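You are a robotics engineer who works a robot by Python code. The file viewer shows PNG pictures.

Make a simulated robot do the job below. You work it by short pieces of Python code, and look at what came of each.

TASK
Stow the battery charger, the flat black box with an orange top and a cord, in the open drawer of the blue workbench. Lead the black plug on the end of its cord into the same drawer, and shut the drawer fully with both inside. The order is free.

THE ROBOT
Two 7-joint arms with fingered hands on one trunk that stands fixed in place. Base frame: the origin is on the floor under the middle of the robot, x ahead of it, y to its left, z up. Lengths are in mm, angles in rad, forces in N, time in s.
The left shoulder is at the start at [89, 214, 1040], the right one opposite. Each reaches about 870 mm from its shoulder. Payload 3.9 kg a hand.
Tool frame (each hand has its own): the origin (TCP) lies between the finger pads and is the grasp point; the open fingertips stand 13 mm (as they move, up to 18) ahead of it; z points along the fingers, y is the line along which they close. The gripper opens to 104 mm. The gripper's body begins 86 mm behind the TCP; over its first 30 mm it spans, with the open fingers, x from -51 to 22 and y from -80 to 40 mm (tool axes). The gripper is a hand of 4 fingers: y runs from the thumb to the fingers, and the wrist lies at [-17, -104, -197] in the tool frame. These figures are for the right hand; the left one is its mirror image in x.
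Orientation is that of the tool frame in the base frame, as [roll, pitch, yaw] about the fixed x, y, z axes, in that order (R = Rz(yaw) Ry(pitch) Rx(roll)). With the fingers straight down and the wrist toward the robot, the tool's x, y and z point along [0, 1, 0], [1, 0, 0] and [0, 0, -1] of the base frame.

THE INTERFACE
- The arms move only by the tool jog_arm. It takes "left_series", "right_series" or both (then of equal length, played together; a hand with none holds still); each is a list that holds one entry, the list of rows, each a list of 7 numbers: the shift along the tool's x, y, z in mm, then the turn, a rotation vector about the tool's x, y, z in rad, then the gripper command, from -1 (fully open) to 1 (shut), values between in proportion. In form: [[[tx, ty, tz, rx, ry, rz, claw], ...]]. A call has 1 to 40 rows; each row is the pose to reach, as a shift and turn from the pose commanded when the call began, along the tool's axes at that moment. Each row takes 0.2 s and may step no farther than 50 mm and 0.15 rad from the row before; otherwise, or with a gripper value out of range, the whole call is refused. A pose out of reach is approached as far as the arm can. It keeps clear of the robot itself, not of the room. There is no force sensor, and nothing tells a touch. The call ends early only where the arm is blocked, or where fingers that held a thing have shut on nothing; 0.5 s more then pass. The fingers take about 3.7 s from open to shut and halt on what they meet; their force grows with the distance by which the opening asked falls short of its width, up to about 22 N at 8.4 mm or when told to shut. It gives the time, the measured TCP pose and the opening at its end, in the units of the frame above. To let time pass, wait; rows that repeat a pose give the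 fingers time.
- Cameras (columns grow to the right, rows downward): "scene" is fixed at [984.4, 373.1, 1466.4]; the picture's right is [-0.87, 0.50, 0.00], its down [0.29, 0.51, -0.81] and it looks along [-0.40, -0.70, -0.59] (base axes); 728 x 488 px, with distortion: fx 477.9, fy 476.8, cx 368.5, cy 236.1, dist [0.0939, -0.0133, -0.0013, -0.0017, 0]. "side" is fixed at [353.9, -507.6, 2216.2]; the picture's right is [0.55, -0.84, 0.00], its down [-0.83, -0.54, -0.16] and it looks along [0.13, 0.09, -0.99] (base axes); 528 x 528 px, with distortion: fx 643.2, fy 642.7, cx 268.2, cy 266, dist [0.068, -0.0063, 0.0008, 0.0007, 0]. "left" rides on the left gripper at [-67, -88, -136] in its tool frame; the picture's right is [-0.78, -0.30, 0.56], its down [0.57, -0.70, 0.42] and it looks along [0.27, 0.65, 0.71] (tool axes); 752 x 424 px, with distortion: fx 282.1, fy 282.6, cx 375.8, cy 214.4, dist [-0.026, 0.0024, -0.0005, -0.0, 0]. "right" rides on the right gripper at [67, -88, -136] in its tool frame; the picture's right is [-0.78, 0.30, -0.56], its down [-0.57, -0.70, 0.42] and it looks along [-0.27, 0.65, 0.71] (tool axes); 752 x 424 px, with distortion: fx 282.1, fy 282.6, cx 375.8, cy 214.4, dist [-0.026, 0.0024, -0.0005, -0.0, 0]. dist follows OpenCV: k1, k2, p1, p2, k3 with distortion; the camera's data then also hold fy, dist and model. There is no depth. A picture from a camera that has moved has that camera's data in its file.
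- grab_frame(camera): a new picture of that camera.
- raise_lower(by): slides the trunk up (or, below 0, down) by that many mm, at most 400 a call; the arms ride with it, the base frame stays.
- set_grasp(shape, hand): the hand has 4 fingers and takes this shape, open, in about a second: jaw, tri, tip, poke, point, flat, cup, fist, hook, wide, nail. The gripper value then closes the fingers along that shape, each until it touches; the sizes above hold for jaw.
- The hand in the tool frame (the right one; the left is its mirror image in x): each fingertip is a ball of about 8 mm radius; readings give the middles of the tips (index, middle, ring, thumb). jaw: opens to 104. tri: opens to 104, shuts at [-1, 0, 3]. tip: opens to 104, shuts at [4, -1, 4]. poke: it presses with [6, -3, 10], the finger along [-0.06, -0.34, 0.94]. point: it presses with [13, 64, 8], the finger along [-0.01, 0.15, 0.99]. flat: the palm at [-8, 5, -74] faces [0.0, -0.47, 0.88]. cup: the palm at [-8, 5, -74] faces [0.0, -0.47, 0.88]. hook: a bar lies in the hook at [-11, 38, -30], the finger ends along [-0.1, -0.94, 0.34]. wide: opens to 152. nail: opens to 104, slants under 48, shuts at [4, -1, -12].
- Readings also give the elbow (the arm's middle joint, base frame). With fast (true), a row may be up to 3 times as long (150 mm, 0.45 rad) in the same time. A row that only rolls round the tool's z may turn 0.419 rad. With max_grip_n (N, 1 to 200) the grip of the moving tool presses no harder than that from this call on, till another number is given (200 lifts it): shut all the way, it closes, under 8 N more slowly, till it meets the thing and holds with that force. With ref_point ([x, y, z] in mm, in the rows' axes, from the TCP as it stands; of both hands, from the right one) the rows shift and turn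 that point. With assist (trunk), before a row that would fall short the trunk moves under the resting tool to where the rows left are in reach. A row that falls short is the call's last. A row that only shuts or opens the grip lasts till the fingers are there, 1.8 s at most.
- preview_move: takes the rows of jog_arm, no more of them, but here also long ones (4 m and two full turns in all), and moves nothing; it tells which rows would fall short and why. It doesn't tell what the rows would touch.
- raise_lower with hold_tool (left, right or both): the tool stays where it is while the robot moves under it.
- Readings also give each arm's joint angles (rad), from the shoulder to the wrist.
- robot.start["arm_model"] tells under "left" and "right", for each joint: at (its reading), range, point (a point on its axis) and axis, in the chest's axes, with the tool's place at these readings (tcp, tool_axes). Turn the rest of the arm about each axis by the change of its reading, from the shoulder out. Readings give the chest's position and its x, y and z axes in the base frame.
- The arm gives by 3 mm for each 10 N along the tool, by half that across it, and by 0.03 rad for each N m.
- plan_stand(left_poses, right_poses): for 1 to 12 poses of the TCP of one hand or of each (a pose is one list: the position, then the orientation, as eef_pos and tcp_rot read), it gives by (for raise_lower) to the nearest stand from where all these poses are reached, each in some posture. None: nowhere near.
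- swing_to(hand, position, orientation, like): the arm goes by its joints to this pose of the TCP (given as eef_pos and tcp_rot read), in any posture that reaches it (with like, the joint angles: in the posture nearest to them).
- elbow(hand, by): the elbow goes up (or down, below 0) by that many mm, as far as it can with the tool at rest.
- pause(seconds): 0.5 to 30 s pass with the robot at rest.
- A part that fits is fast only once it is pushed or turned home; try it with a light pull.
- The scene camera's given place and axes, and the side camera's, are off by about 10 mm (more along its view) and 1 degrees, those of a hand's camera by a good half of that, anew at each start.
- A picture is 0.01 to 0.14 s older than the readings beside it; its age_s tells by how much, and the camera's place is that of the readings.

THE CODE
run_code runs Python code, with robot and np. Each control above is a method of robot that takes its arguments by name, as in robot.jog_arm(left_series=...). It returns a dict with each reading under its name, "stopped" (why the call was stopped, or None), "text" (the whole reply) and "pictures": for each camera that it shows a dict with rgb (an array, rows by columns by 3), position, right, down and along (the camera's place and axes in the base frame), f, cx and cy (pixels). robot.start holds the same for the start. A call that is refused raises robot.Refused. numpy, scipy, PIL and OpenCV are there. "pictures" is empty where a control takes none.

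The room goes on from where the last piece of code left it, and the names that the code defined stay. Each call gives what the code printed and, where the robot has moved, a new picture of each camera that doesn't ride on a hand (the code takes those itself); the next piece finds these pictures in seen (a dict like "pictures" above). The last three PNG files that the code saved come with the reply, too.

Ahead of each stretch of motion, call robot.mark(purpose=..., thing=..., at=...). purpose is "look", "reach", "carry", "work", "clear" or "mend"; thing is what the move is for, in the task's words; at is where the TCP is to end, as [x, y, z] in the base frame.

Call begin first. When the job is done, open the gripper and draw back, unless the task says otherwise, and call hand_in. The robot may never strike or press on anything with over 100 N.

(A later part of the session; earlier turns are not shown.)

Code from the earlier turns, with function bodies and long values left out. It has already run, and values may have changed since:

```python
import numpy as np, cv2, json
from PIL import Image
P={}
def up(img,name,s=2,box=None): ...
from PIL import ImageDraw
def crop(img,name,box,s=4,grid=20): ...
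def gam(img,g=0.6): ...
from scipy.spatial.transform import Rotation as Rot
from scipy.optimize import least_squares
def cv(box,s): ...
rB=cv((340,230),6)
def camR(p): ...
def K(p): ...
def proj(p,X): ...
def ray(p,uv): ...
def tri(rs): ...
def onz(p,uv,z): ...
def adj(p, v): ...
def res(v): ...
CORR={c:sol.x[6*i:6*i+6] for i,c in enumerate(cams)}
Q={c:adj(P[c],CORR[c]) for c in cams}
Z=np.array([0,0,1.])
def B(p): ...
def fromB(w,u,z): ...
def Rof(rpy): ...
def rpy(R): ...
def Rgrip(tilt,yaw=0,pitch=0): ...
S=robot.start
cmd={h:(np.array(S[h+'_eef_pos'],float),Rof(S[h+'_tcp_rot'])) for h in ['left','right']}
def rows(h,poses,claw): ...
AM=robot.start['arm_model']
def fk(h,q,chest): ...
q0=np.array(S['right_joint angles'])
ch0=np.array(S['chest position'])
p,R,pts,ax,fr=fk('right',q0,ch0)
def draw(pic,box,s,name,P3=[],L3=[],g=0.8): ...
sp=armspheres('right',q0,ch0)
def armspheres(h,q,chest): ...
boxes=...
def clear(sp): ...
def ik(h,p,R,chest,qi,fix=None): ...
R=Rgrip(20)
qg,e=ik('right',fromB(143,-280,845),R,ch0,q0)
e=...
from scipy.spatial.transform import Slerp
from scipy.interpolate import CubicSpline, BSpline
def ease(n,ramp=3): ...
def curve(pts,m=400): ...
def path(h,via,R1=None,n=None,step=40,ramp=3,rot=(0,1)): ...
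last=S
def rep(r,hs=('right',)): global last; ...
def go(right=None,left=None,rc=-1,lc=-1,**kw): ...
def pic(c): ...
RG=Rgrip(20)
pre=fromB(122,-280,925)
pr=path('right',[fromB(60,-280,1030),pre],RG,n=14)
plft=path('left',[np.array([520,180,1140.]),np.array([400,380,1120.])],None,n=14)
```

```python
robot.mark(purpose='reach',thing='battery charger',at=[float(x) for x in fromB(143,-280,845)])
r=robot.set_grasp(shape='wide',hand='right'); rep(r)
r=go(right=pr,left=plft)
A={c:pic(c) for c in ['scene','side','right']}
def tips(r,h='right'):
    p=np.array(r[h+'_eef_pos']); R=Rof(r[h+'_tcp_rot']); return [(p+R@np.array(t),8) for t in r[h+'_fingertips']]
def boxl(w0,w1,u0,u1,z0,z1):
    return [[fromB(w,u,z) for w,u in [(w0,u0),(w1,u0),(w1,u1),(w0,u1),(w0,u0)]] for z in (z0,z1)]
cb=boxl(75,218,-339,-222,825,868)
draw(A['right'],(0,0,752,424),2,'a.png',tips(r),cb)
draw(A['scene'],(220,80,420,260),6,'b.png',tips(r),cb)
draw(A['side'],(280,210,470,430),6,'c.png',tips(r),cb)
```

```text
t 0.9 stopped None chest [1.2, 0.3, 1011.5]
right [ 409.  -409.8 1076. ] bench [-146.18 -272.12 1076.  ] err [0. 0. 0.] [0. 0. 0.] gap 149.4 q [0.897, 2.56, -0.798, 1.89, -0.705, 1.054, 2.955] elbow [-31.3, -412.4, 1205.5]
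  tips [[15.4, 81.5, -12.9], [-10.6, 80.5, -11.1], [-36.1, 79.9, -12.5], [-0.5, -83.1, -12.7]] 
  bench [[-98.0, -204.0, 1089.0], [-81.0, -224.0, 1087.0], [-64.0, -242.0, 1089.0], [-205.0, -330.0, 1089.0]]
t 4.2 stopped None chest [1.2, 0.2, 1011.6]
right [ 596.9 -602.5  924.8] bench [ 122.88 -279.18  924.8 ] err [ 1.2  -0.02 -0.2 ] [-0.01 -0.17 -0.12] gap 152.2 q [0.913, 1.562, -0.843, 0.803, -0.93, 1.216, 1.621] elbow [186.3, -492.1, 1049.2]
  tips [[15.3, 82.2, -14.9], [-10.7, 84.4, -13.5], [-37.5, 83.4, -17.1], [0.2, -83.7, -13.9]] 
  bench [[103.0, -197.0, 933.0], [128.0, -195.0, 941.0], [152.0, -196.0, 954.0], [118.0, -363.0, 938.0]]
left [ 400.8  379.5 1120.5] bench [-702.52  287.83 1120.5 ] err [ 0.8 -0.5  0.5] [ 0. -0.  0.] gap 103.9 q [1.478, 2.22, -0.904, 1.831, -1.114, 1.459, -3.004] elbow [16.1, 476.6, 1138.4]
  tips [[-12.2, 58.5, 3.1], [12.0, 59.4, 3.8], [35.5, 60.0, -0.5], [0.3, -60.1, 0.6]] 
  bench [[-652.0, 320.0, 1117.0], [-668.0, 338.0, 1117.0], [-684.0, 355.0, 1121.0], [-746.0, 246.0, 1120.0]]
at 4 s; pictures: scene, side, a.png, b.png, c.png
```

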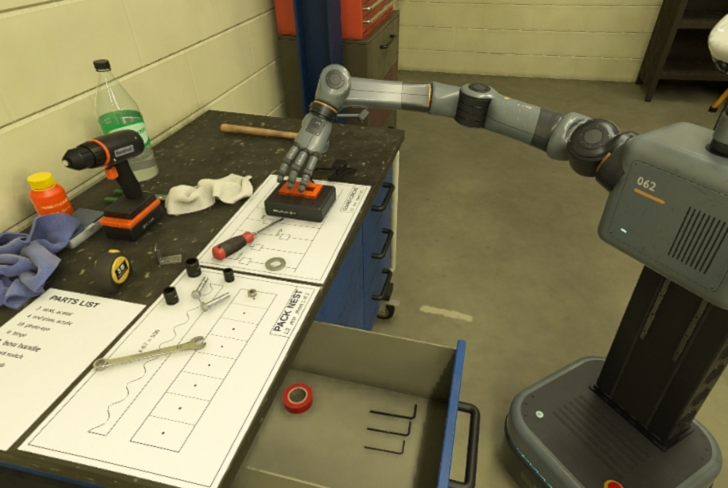

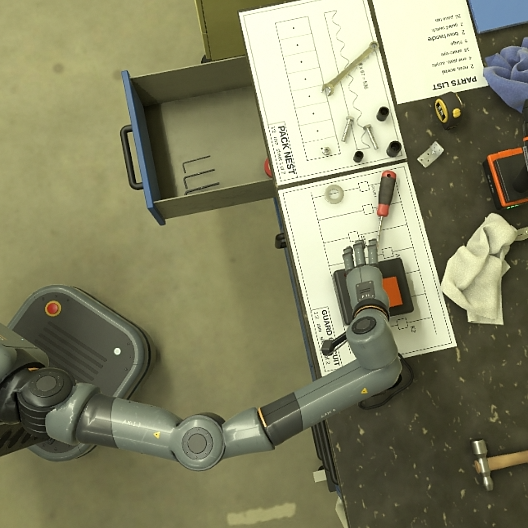

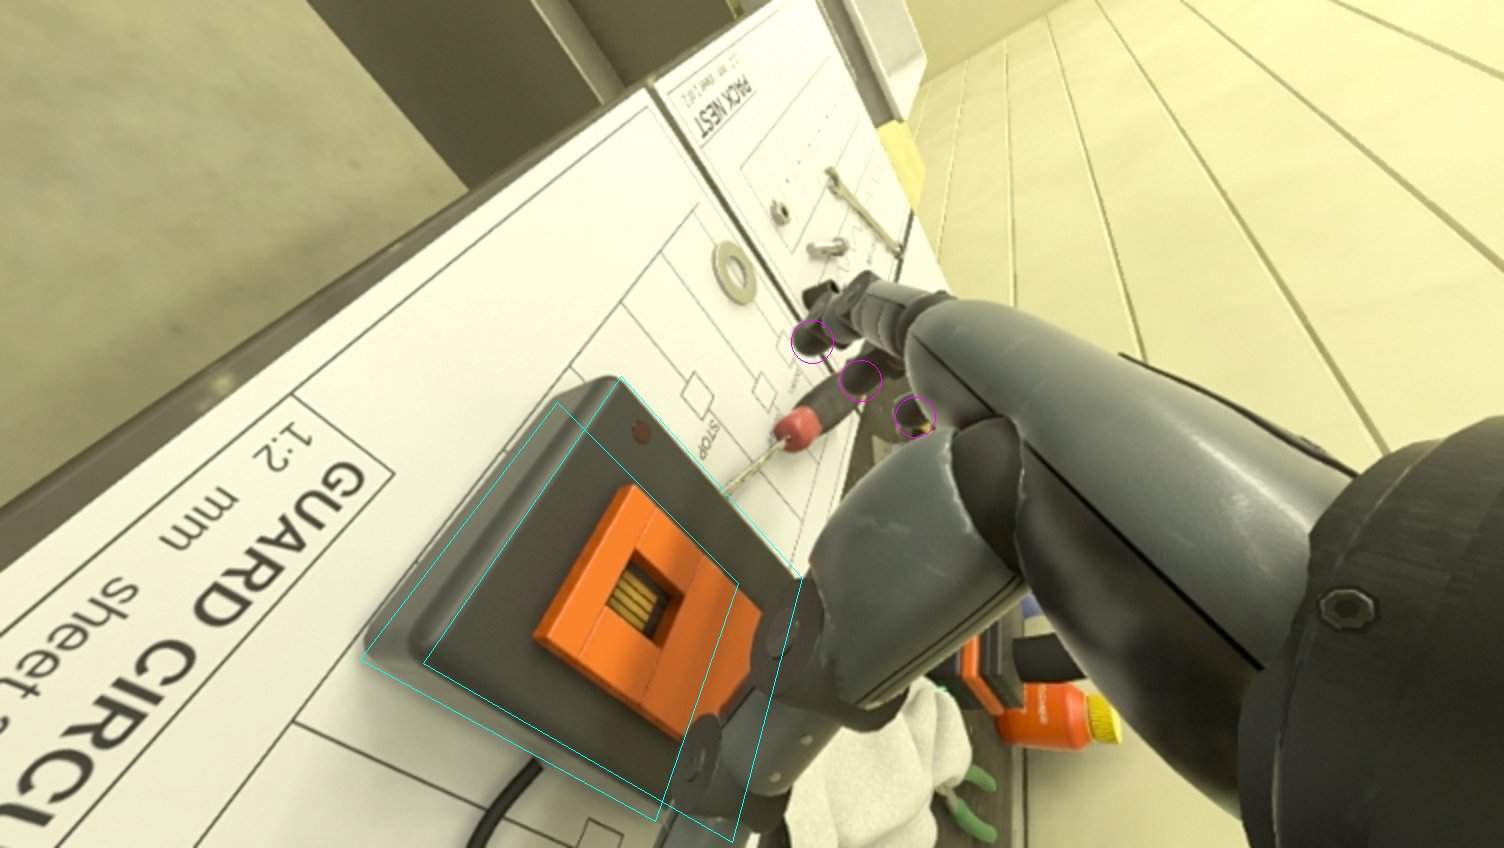

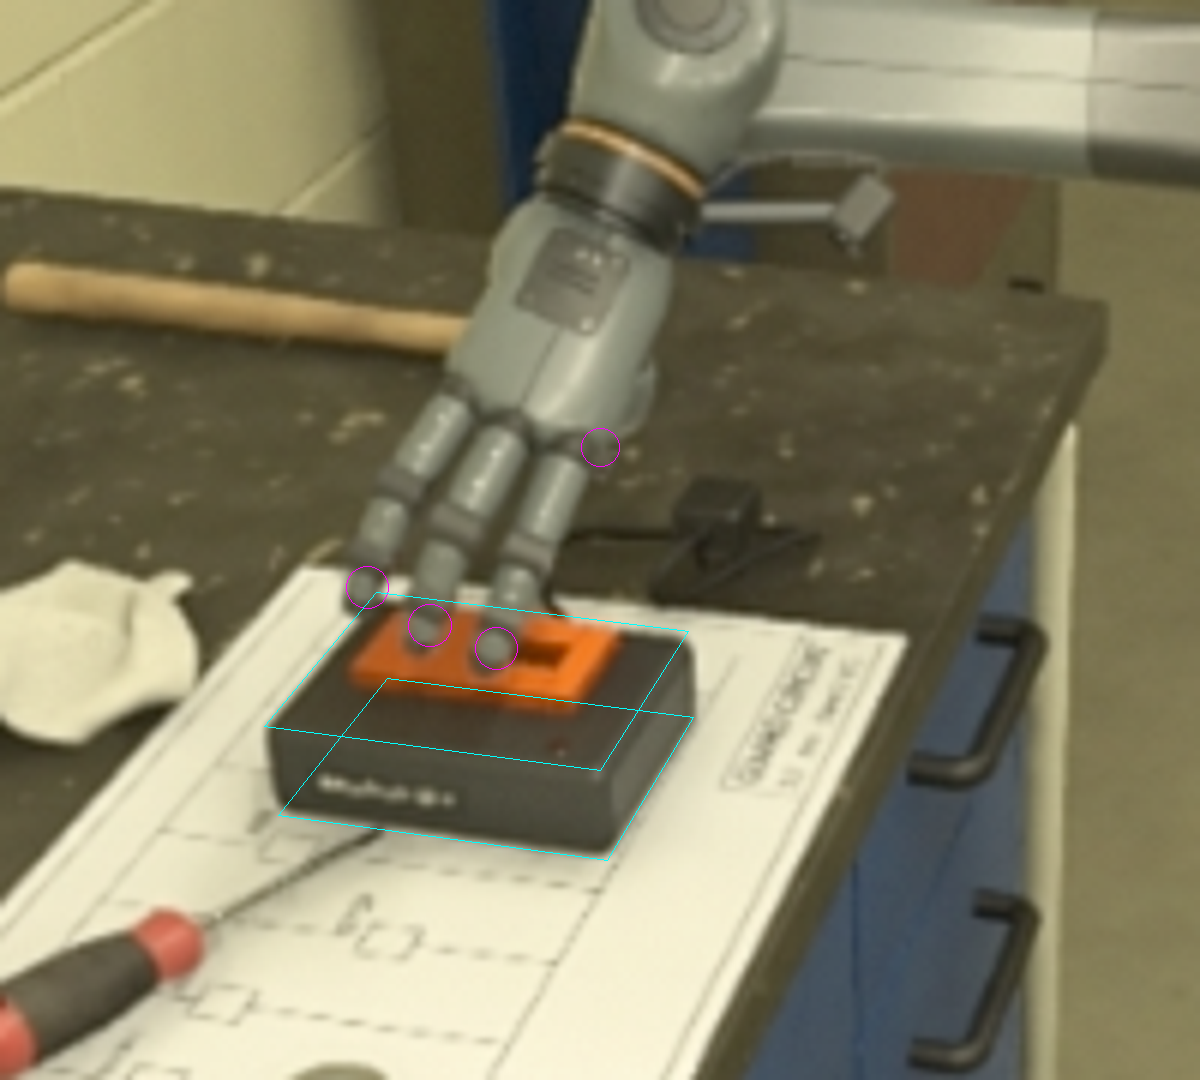

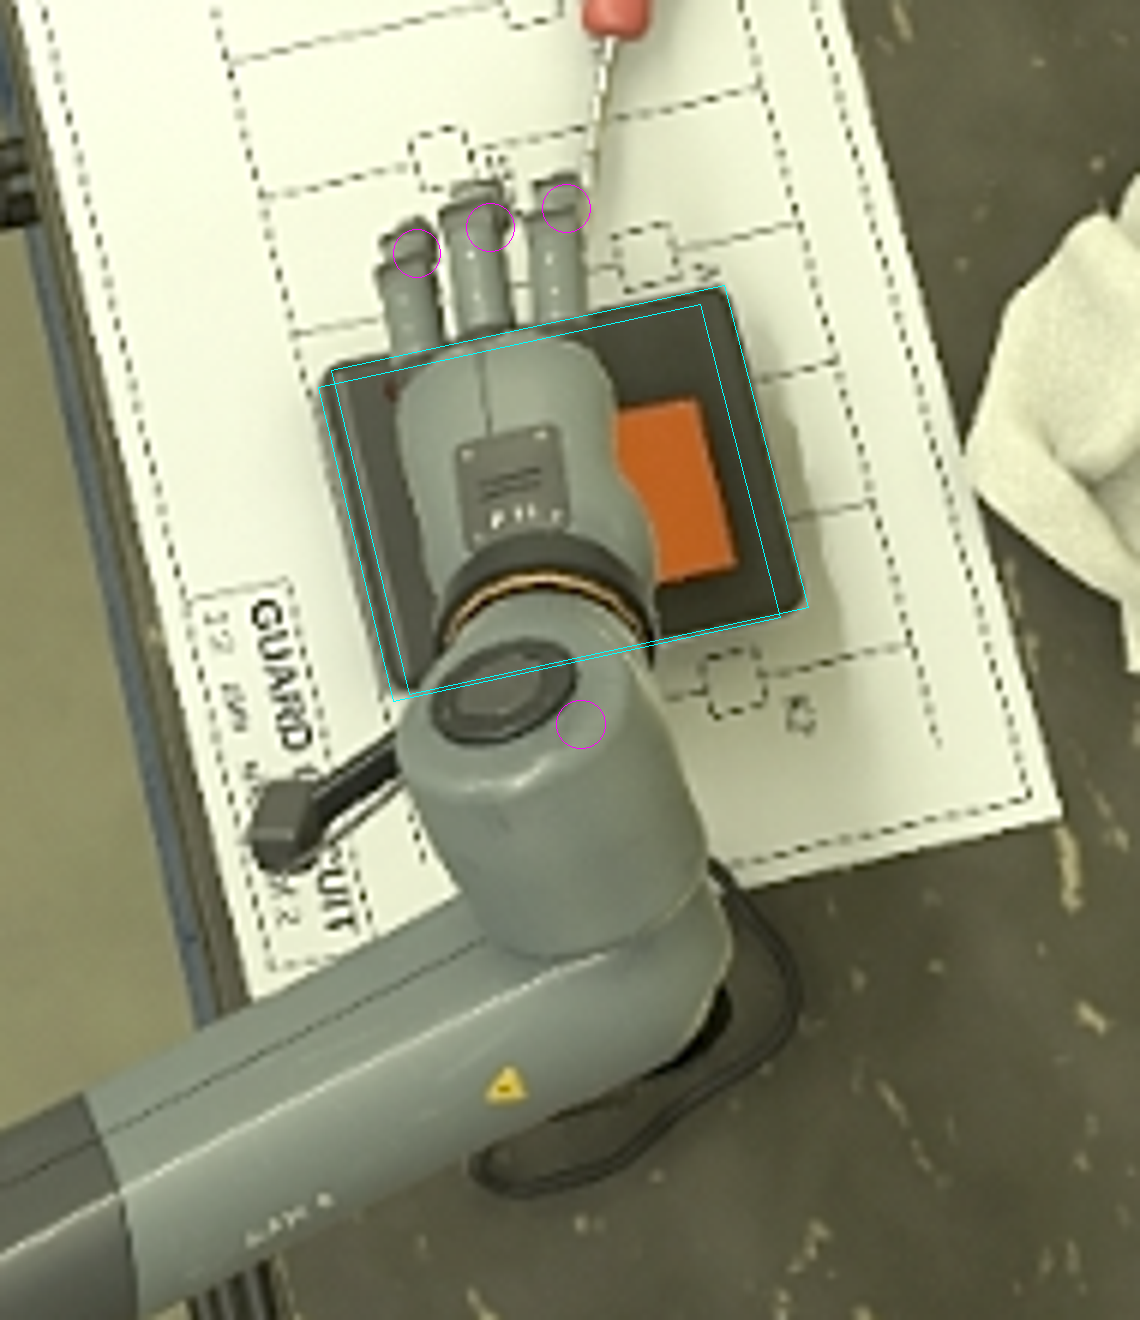

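```python
g=fromB(140,-281,842.5)
robot.mark(purpose='reach',thing='battery charger',at=[float(x) for x in g])
pp=path('right',[fromB(138,-281,890),g],RG,step=25,ramp=2)
n=len(pp)
r=go(right=pp+[pp[-1]],rc=[-1]*n+[1])
A={c:pic(c) for c in ['scene','side','right']}
draw(A['right'],(0,0,752,424),2,'a.png',tips(r),cb)
draw(A['scene'],(220,80,420,260),6,'b.png',tips(r),cb)
```

```text
t 6.3 stopped stopped in row 6 (right hand): the arm was blocked; the commanded pose is now the measured one chest [0.8, 0.5, 1011.4]
right [ 607.2 -619.4  849.5] bench [ 142.04 -284.1   849.5 ] err [-0.7  -3.65  7.  ] [ 1.64 -0.4   0.16] gap 148.7 q [0.831, 1.461, -0.859, 0.712, -0.909, 1.127, 1.52] elbow [198.8, -488.9, 1016.4]
  tips [[15.3, 80.3, -12.5], [-11.3, 81.5, -11.2], [-37.0, 80.4, -14.1], [0.1, -83.3, -13.0]] 
  bench [[124.0, -203.0, 854.0], [150.0, -202.0, 862.0], [173.0, -203.0, 874.0], [136.0, -367.0, 864.0]]
t: 6.3
left_eef_pos: [400.3, 379.9, 1120.4]
left_tcp_rot: [-3.14, 0.002, 1.571]
left_finger_gap: 103.9
left_shape: jaw
left_fingertips: [[-12.2, 58.5, 3.1], [12.0, 59.4, 3.8], [35.5, 60.0, -0.5], [0.3, -60.1, 0.6]]
left_joint angles: [1.478, 2.22, -0.902, 1.831, -1.115, 1.461, -3.002]
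left_elbow: [13.8, 476.2, 1135.3]
right_eef_pos: [607.2, -619.4, 849.5]
right_tcp_rot: [-3.114, 0.356, 2.367]
right_finger_gap: 148.7
right_shape: wide
right_fingertips: [[15.3, 80.3, -12.5], [-11.3, 81.5, -11.2], [-37.0, 80.4, -14.1], [0.1, -83.3, -13.0]]
right_joint angles: [0.831, 1.461, -0.859, 0.712, -0.909, 1.127, 1.52]
right_elbow: [198.8, -488.9, 1016.4]
right joints allow a turn about the tool's z of: [0.873, -0.349]
trunk travel left (down, up): [-465.0, 475.0]
chest position: [0.8, 0.5, 1011.4]
chest axes: [[1.0, 0.0001, 0.0004], [-0.0001, 1.0, -0.0002], [-0.0004, 0.0002, 1.0]]
stopped in row 6 (right hand): the arm was blocked; the commanded pose is now the measured one
at 7 s; pictures: scene, side, a.png, b.png
```

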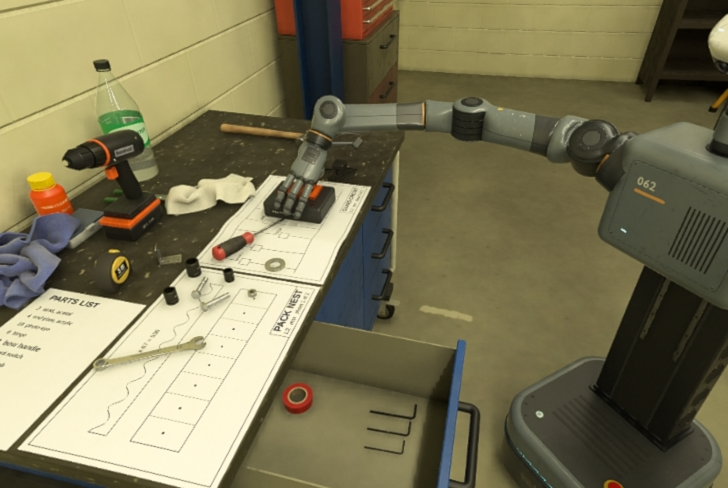

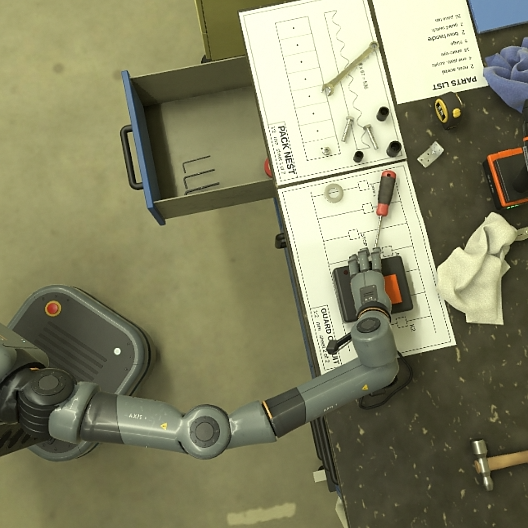

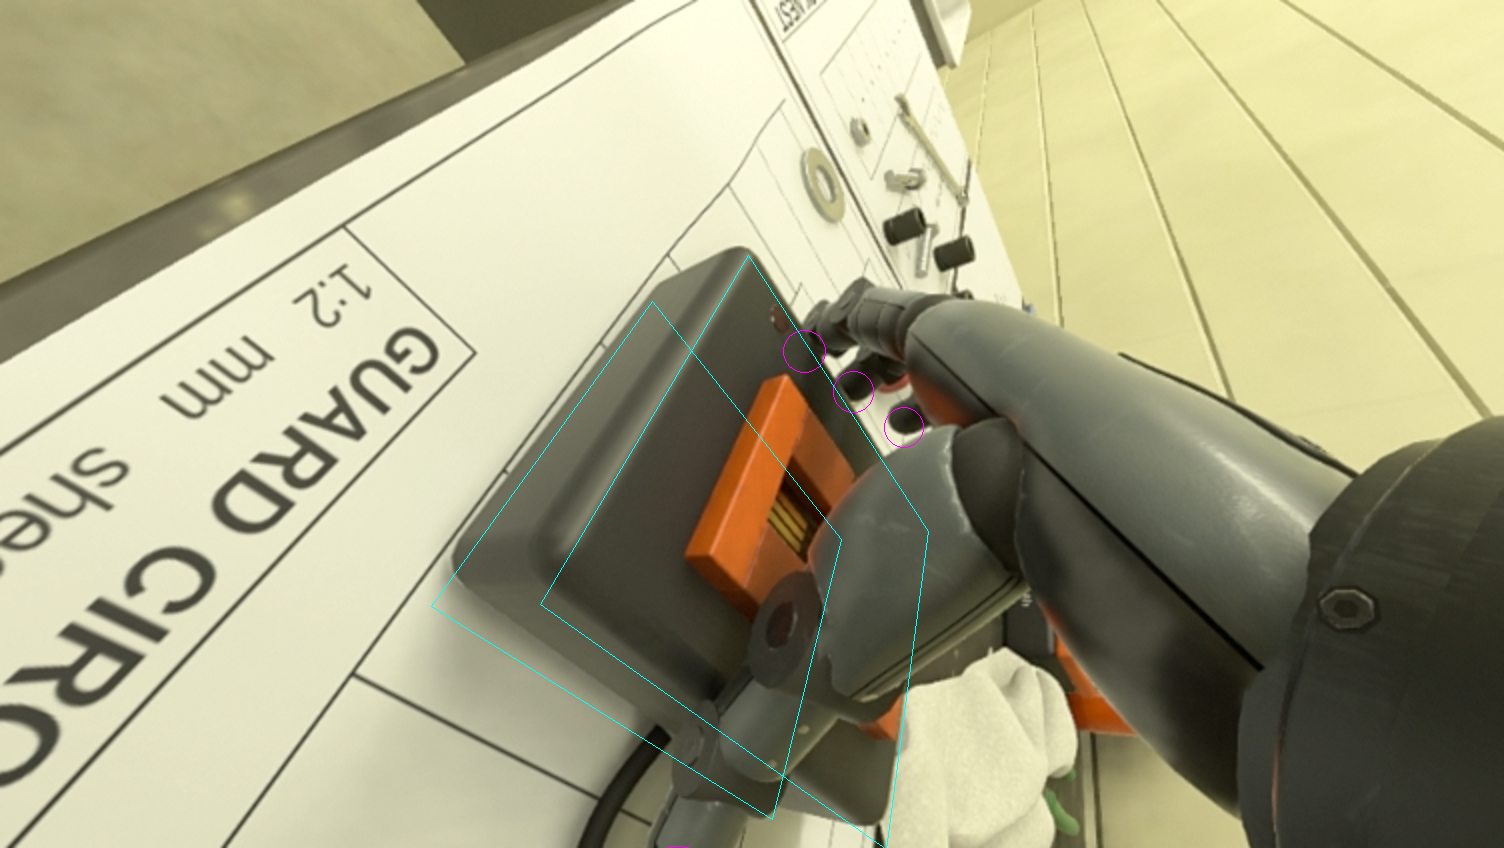

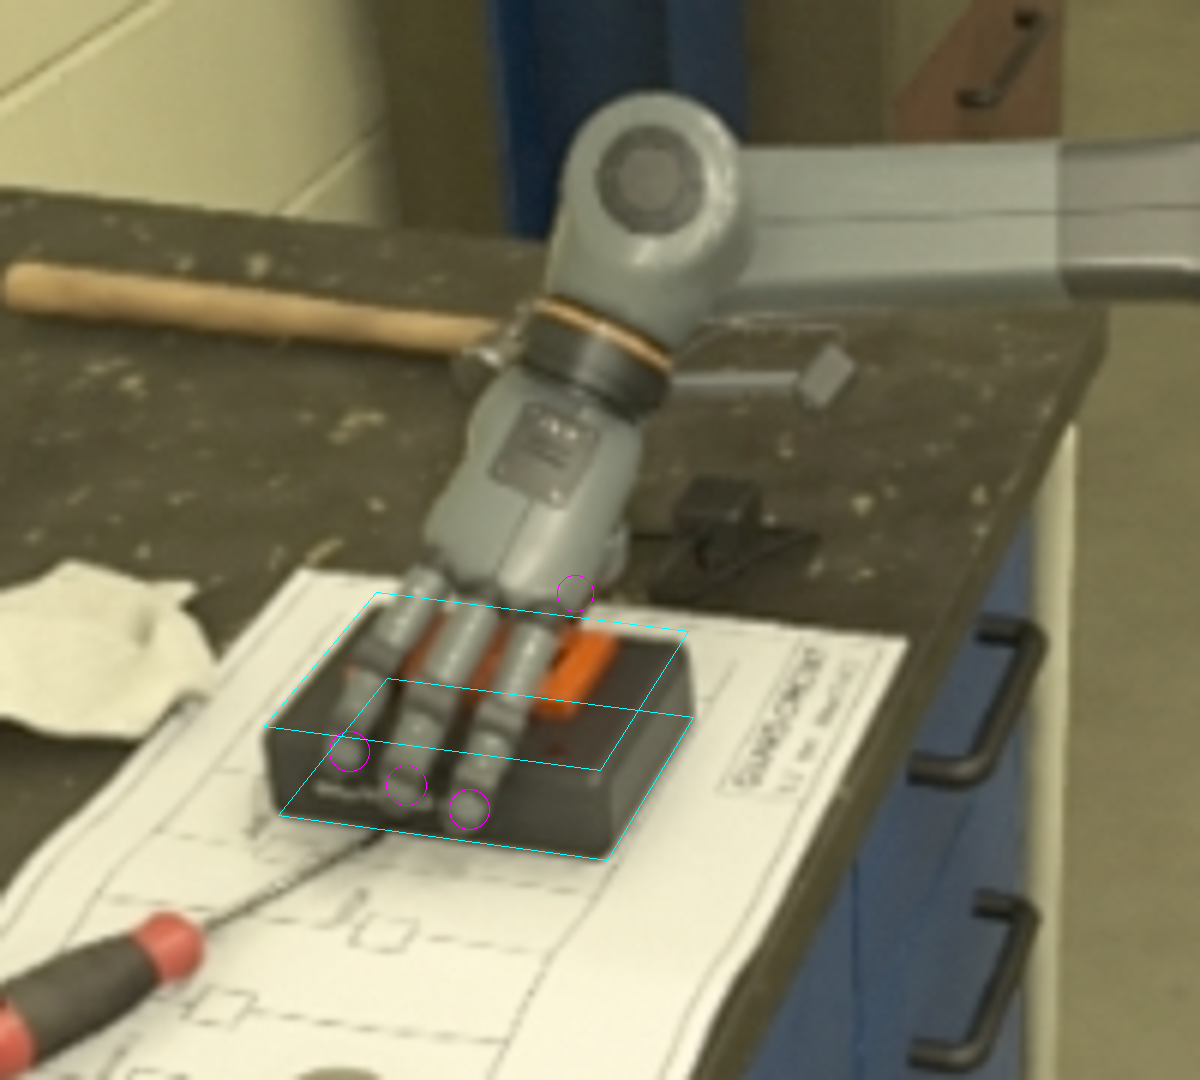

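```python
def sync(r,h='right'): cmd[h]=(np.array(r[h+'_eef_pos'],float),Rof(r[h+'_tcp_rot']))
sync(last)
def totool(r,h,x): return Rof(r[h+'_tcp_rot']).T@(x-np.array(r[h+'_eef_pos']))
crop(gam(P['left']['rgb']),'a.png',(200,170,440,410),5)
crop(gam(P['scene']['rgb']),'b.png',(400,90,540,240),8)
crop(gam(A['right']['rgb']),'c.png',(290,200,530,424),5)
```

```text
at 7 s; pictures: a.png, b.png, c.png
```

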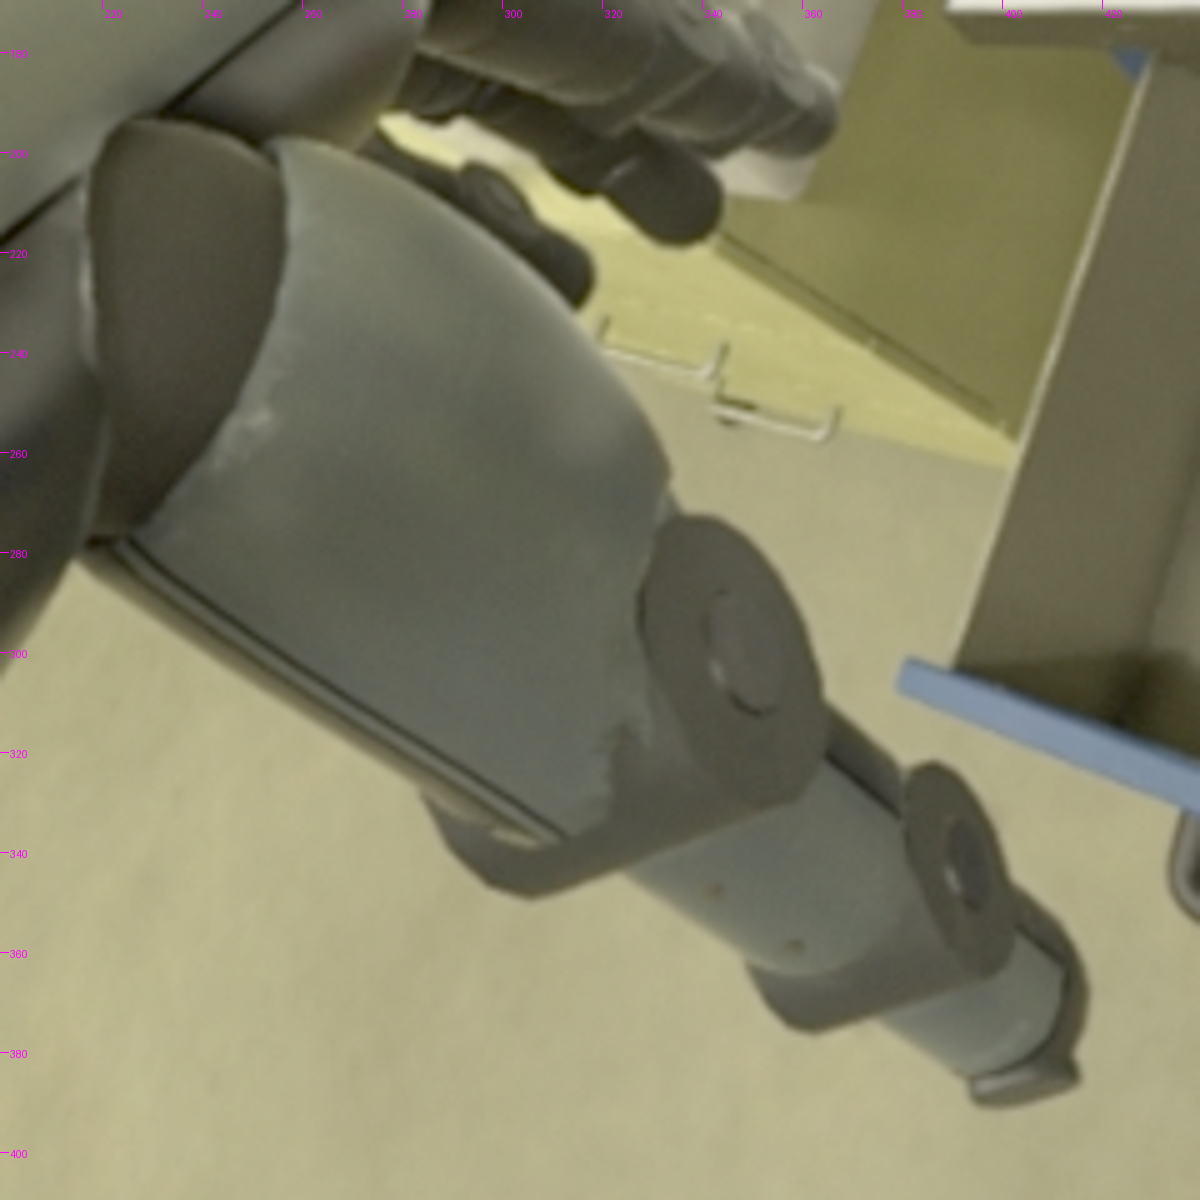

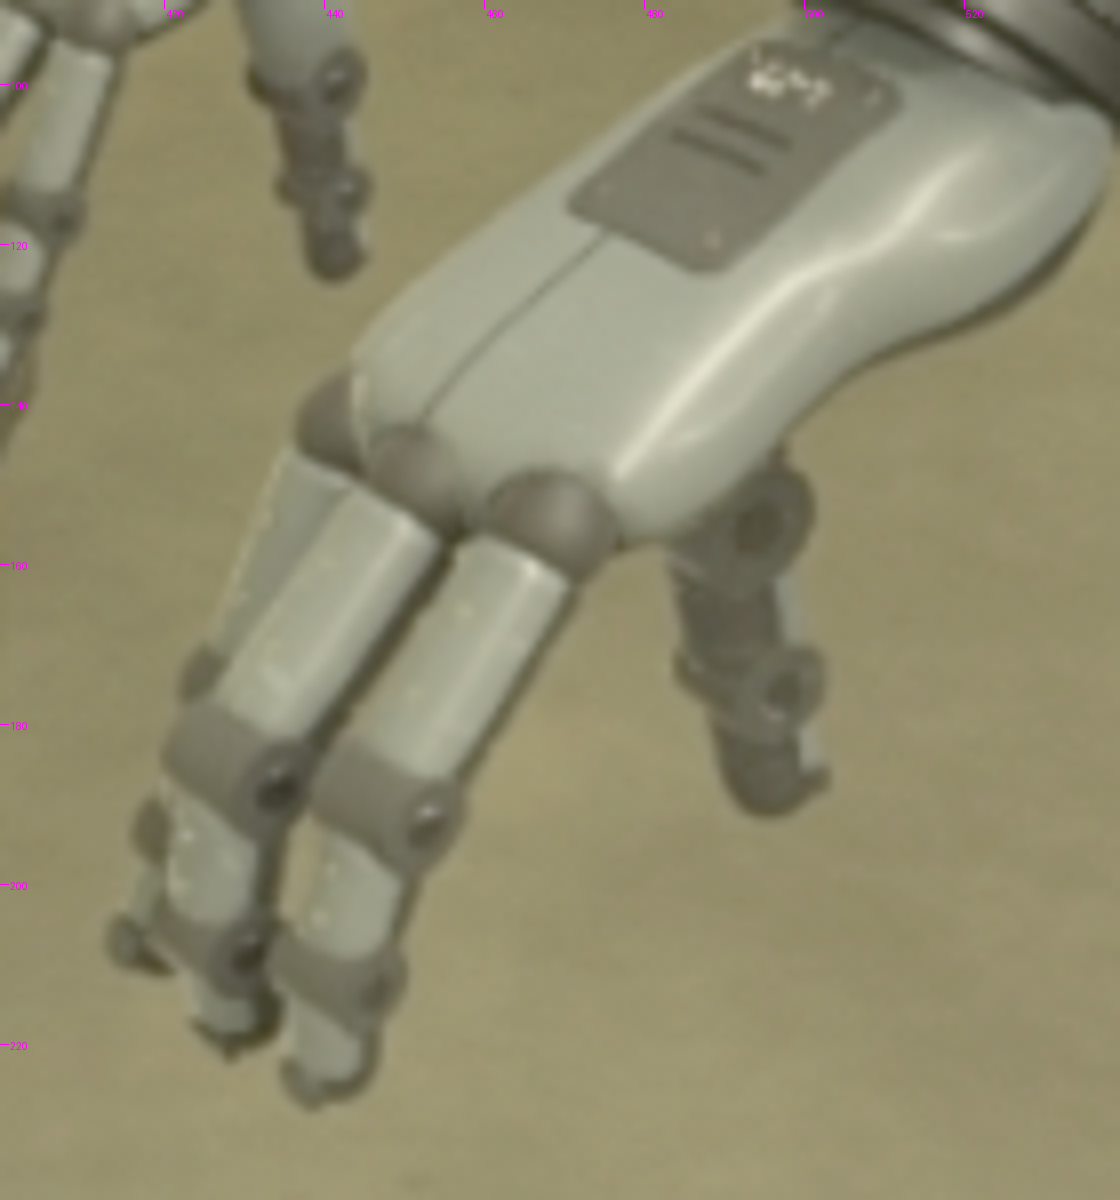

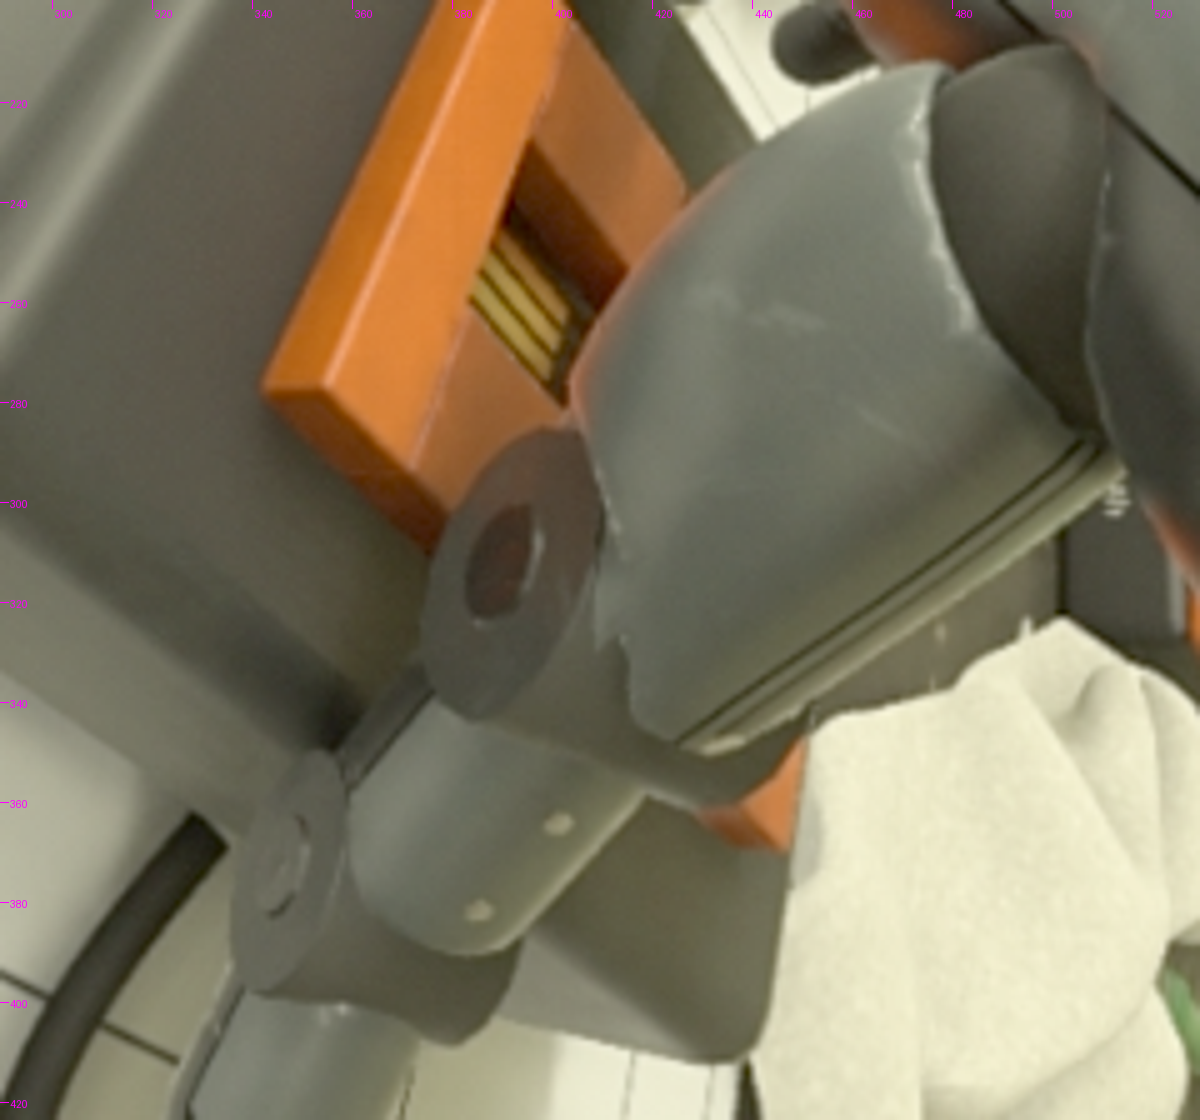

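```python
cD=cv((400,90),8); rC=cv((290,200),5)
for n,o in {'mcp':dict(scene=cD(335,76),right=rB(315,480)),'ip':dict(scene=cD(345,188),right=rB(68,725))}.items():
    x=tri([ray(Q[c],uv) for c,uv in o.items()]); print(n,totool(S,'right',x))
def onx(r,p,uv,x):
    o,d=ray(p,uv); R=Rof(r['right_tcp_rot']); o=totool(r,'right',o); d=R.T@d; return o+d*(x-o[0])/d[0]
for x in [8,11,14]:
    print(x,'jaw',onx(S,Q['right'],rB(315,480),x),onx(S,Q['right'],rB(68,725),x),'wide',onx(last,A['right'],rC(503,563),x),onx(last,A['right'],rC(283,866),x))
# charger pose now
h2=cv((0,0),2)
print('orange corners',[B(onz(A['right'],uv,876)) for uv in [rC(326,390),h2(786,374),rC(805,742)]],[B(onz(A['right'],uv,867)) for uv in [rC(262,386),h2(764,381),rC(787,850)]])
print('led',B(onz(A['right'],h2(780,318),868.5)))
for z in [828,831,834]: print('cord exit',B(onz(A['right'],rC(210,832),z)))
```

```text
mcp [ 15.8  -39.82 -52.01]
ip [ 11.   -50.23 -19.2 ]
8 jaw [  8.   -32.89 -37.2 ] [  8.   -48.49 -11.2 ] wide [  8.   -34.55 -37.48] [  8.   -59.29 -15.09]
11 jaw [ 11.   -35.51 -42.16] [ 11.   -50.35 -17.42] wide [ 11.   -37.14 -42.47] [ 11.   -60.69 -21.16]
14 jaw [ 14.   -38.13 -47.13] [ 14.   -52.21 -23.64] wide [ 14.   -39.73 -47.46] [ 14.   -62.08 -27.23]
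orange corners [array([  99.81, -313.09,  876.  ]), array([ 100.23, -252.35,  876.  ]), array([ 197.52, -300.96,  876.  ])] [array([ 100.43, -311.62,  867.  ]), array([ 101.23, -250.93,  867.  ]), array([ 215.11, -308.53,  867.  ])]
led [  95.65 -227.31  868.5 ]
cord exit [ 151.52 -335.25  828.  ]
cord exit [ 148.65 -336.    831.  ]
cord exit [ 145.79 -336.75  834.  ]
at 7 s; pictures: none, as the robot has not moved
```

```python
T=np.array([[15,76,-8],[-11,76,-7],[-36.5,76,-10],[0,-58,2],[0,-50,-19],[0,-38,-47],[0,-62,-25],[0,-40,-47],[-11.3,81.5,-11.2]])
def segd(p,a,b):
    t=np.clip((p-a)@(b-a)/((b-a)@(b-a)),0,1); return np.linalg.norm(a+t*(b-a)-p)
cc=np.array([-325,859.])
p,R=cmd['right']; b=np.array([B(p+R@t) for t in T]); print('now: open link to corner',segd(cc,b[6,1:],b[7,1:]))
for tilt,pit in [(18,7),(18,9),(20,7)]:
    R=Rgrip(tilt,0,pit); g=fromB(141,-285,849)
    b=np.array([B(g+R@t) for t in T]); print(tilt,pit,b.round(1).tolist(),'open',segd(cc,b[6,1:],b[7,1:]),'closed',segd(cc,b[3,1:],b[4,1:]))
    print(robot.preview_move(right_series=[rows('right',[(g,R)],-1)])['text'][:200])
    for by in [-60,-100,-140]:
        ch=ch0+Z*by; q=qg.copy()
        for j3 in [-1.5,-1,-.5]:
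            q,e=ik('right',fromB(-125,235,619),R,ch,q,(2,j3))
            print(by,q,round(e,1),fk('right',q,ch)[2][3].round(),clear(armspheres('right',q,ch)))
```

```text
now: open link to corner 25.126945206379464
18 7 [[127.1, -208.6, 843.1], [152.2, -208.7, 850.2], [175.5, -208.3, 860.9], [139.4, -342.8, 853.8], [133.3, -332.3, 872.7], [125.2, -317.0, 897.8], [131.0, -343.5, 879.8], [125.1, -319.0, 898.0], [151.4, -202.7, 853.6]] open 27.712253505357914 closed 13.060446280191206
every row is in reach
right fingertips at the last pose, as now bent (base frame): [[652.0, -550.0, 848.0], [671.0, -566.0, 854.0], [688.0, -583.0, 866.0], [547.0, -671.0, 870.0]]
-60 [ 1.37  0.26 -1.5   0.26 -1.35  0.71  2.47] 0.0 [ 374. -195.  901.] {'rwall': (49, 7), 'lwall': (116, 2), 'front': (20, 17), 'top': (73, 4)}
-60 [ 1.3   0.24 -1.    0.26 -1.85  0.77  2.47] 0.0 [ 372. -196.  895.] {'rwall': (44, 7), 'lwall': (116, 2), 'front': (20, 17), 'top': (73, 4)}
-60 [ 1.23  0.2  -0.5   0.31 -2.34  0.84  2.45] 0.0 [ 369. -198.  884.] {'rwall': (38, 8), 'lwall': (116, 2), 'front': (20, 17), 'top': (74, 4)}
-100 [ 1.43  0.36 -1.5   0.42 -1.4   0.76  2.57] 0.0 [ 379. -218.  887.] {'rwall': (48, 7), 'lwall': (116, 2), 'front': (20, 17), 'top': (70, 4)}
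-100 [ 1.32  0.33 -1.    0.42 -1.9   0.86  2.57] 0.0 [ 376. -219.  868.] {'rwall': (38, 8), 'lwall': (116, 2), 'front': (20, 17), 'top': (71, 4)}
-100 [ 1.22  0.26 -0.5   0.47 -2.37  0.96  2.52] 0.0 [ 370. -215.  845.] {'rwall': (27, 8), 'lwall': (116, 2), 'front': (20, 17), 'top': (72, 4)}
-140 [ 1.49  0.42 -1.5   0.5  -1.41  0.82  2.62] 0.0 [ 381. -230.  870.] {'rwall': (44, 8), 'lwall': (116, 2), 'front': (20, 17), 'top': (69, 4)}
-140 [ 1.36  0.38 -1.    0.51 -1.9   0.93  2.61] 0.0 [ 378. -231.  844.] {'rwall': (32, 8), 'lwall': (116, 2), 'front': (20, 17), 'top': (70, 4)}
-140 [ 1.25  0.29 -0.5   0.55 -2.37  1.05  2.55] 0.0 [ 373. -223.  816.] {'rwall': (17, 9), 'lwall': (116, 2), 'front': (20, 17), 'top': (71, 4)}
18 9 [[128.0, -208.7, 840.6], [153.0, -208.8, 847.7], [176.3, -208.4, 858.4], [138.8, -342.6, 855.8], [132.8, -331.4, 874.3], [124.8, -315.2, 898.8], [130.4, -342.3, 881.7], [124.7, -317.2, 899.1], [152.3, -202.8, 850.9]] open 28.531110104054193 closed 13.3884278188819
every row is in reach
right fingertips at the last pose, as now bent (base frame): [[652.0, -550.0, 845.0], [672.0, -566.0, 852.0], [688.0, -583.0, 864.0], [547.0, -669.0, 873.0]]
-60 [ 1.38  0.13 -1.5   0.04 -1.28  0.76  2.36] 0.1 [ 367. -159.  895.] {'rwall': (51, 7), 'lwall': (111, 2), 'front': (19, 17), 'top': (78, 4)}
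-60 [ 1.37  0.13 -1.    0.03 -1.78  0.77  2.36] 0.1 [ 369. -159.  906.] {'rwall': (51, 7), 'lwall': (111, 2), 'front': (19, 17), 'top': (78, 4)}
-60 [ 1.36  0.12 -0.5   0.03 -2.28  0.78  2.35] 0.1 [ 372. -165.  916.] {'rwall': (50, 7), 'lwall': (111, 2), 'front': (19, 17), 'top': (78, 4)}
-100 [ 1.44  0.31 -1.5   0.33 -1.39  0.8   2.54] 0.0 [ 379. -202.  885.] {'rwall': (51, 8), 'lwall': (111, 2), 'front': (19, 17), 'top': (72, 4)}
-100 [ 1.35  0.28 -1.    0.33 -1.89  0.88  2.54] 0.0 [ 377. -203.  873.] {'rwall': (43, 8), 'lwall': (111, 2), 'front': (19, 17), 'top': (72, 4)}
-100 [ 1.27  0.23 -0.5   0.38 -2.38  0.96  2.51] 0.0 [ 373. -203.  857.] {'rwall': (33, 9), 'lwall': (111, 2), 'front': (19, 17), 'top': (73, 4)}
-140 [ 1.5   0.38 -1.5   0.42 -1.41  0.86  2.6 ] 0.0 [ 382. -216.  869.] {'rwall': (46, 8), 'lwall': (111, 2), 'front': (19, 17), 'top': (71, 4)}
-140 [ 1.39  0.34 -1.    0.43 -1.9   0.96  2.59] 0.0 [ 379. -217.  849.] {'rwall': (35, 9), 'lwall': (111, 2), 'front': (19, 17), 'top': (71, 4)}
-140 [ 1.29  0.27 -0.5   0.47 -2.38  1.06  2.55] 0.0 [ 375. -213.  826.] {'rwall': (22, 9), 'lwall': (111, 2), 'front': (19, 17), 'top': (72, 4)}
20 7 [[127.4, -208.6, 842.6], [152.1, -208.7, 850.6], [175.1, -208.3, 862.1], [139.3, -342.8, 853.8], [132.5, -332.3, 872.4], [123.5, -317.0, 897.2], [129.9, -343.5, 879.4], [123.4, -319.0, 897.4], [151.2, -202.7, 854.0]] open 27.40123472168535 closed 12.964551555175214
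every row is in reach
right fingertips at the last pose, as now bent (base frame): [[652.0, -550.0, 847.0], [671.0, -566.0, 855.0], [687.0, -582.0, 868.0], [546.0, -670.0, 870.0]]
-60 [ 1.37  0.29 -1.5   0.33 -1.43  0.69  2.54] 0.0 [ 375. -203.  905.] {'rwall': (51, 7), 'lwall': (116, 2), 'front': (16, 17), 'top': (78, 4)}
-60 [ 1.28  0.27 -1.    0.34 -1.93  0.77  2.54] 0.0 [ 372. -205.  892.] {'rwall': (44, 8), 'lwall': (116, 2), 'front': (16, 17), 'top': (78, 4)}
-60 [ 1.19  0.21 -0.5   0.39 -2.41  0.85  2.5 ] 0.0 [ 367. -204.  875.] {'rwall': (35, 8), 'lwall': (116, 2), 'front': (16, 17), 'top': (79, 4)}
-100 [ 1.43  0.38 -1.5   0.47 -1.47  0.75  2.63] 0.0 [ 380. -223.  890.] {'rwall': (49, 8), 'lwall': (116, 2), 'front': (16, 17), 'top': (76, 4)}
-100 [ 1.31  0.35 -1.    0.48 -1.96  0.86  2.61] 0.0 [ 375. -224.  866.] {'rwall': (38, 8), 'lwall': (116, 2), 'front': (16, 17), 'top': (77, 4)}
-100 [ 1.2   0.26 -0.5   0.53 -2.42  0.96  2.55] 0.0 [ 368. -219.  839.] {'rwall': (25, 9), 'lwall': (116, 2), 'front': (16, 17), 'top': (78, 4)}
-140 [ 1.49  0.44 -1.5   0.54 -1.48  0.8   2.67] 0.0 [ 381. -234.  872.] {'rwall': (44, 8), 'lwall': (116, 2), 'front': (16, 17), 'top': (76, 4)}
-140 [ 1.35  0.4  -1.    0.55 -1.95  0.93  2.65] 0.0 [ 378. -235.  843.] {'rwall': (31, 8), 'lwall': (116, 2), 'front': (16, 17), 'top': (76, 4)}
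-140 [ 1.23  0.3  -0.5   0.6  -2.41  1.05  2.58] 0.0 [ 371. -226.  810.] {'rwall': (15, 9), 'lwall': (116, 2), 'front': (16, 17), 'top': (77, 4)}
at 7 s; pictures: scene, side
```

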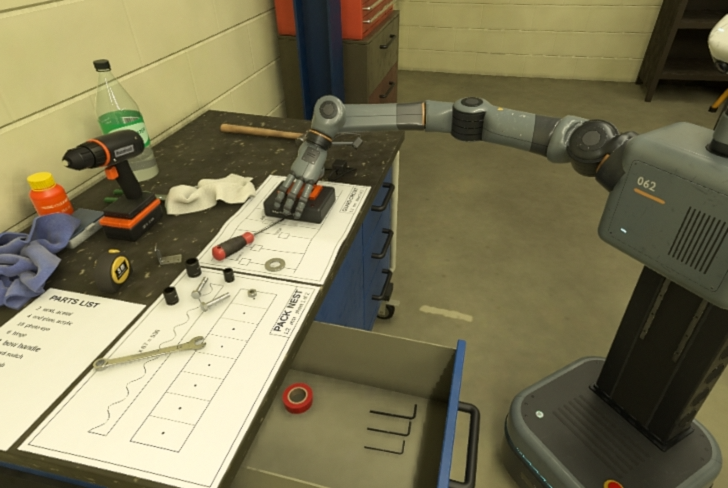

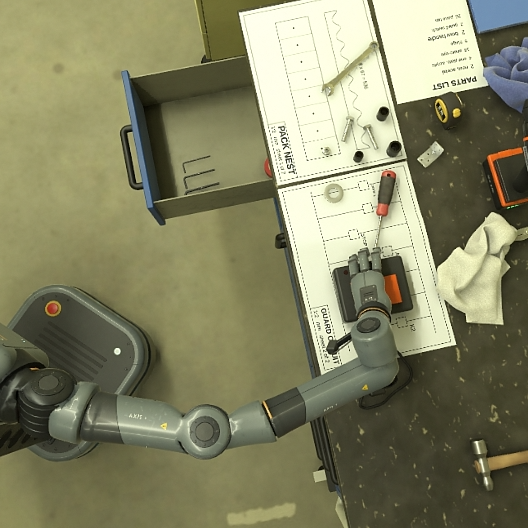

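```python
RG=Rgrip(18,0,8.5); g=fromB(141,-284,851.5)
robot.mark(purpose='reach',thing='battery charger',at=[float(x) for x in g])
pp=path('right',[g],RG,n=2,ramp=1)
r=go(right=pp+[pp[-1]]*2,rc=[-0.957]*2+[1,1])
A={c:pic(c) for c in ['scene','side','right']}
cb=boxl(75,218,-333,-216,825,868)
draw(A['right'],(0,0,752,424),2,'a.png',tips(r),cb)
draw(A['scene'],(220,80,420,260),6,'b.png',tips(r),cb)
```

```text
t 9.8 stopped None chest [1.1, 0.5, 1011.6]
right [ 606.8 -617.3  852.8] bench [ 140.29 -282.88  852.8 ] err [0.28 1.3  1.3 ] [-0.23 -0.08 -0.22] gap 130.8 q [0.965, 1.428, -0.951, 0.658, -1.056, 1.192, 1.614] elbow [215.7, -483.0, 1029.1]
  tips [[13.6, 73.0, -7.4], [-10.7, 67.6, -0.7], [-35.7, 66.3, -4.3], [-0.1, -71.4, -3.1]] 
  bench [[128.0, -210.0, 845.0], [153.0, -216.0, 847.0], [176.0, -217.0, 859.0], [137.0, -353.0, 866.0]]
at 10 s; pictures: scene, side, a.png, b.png
```

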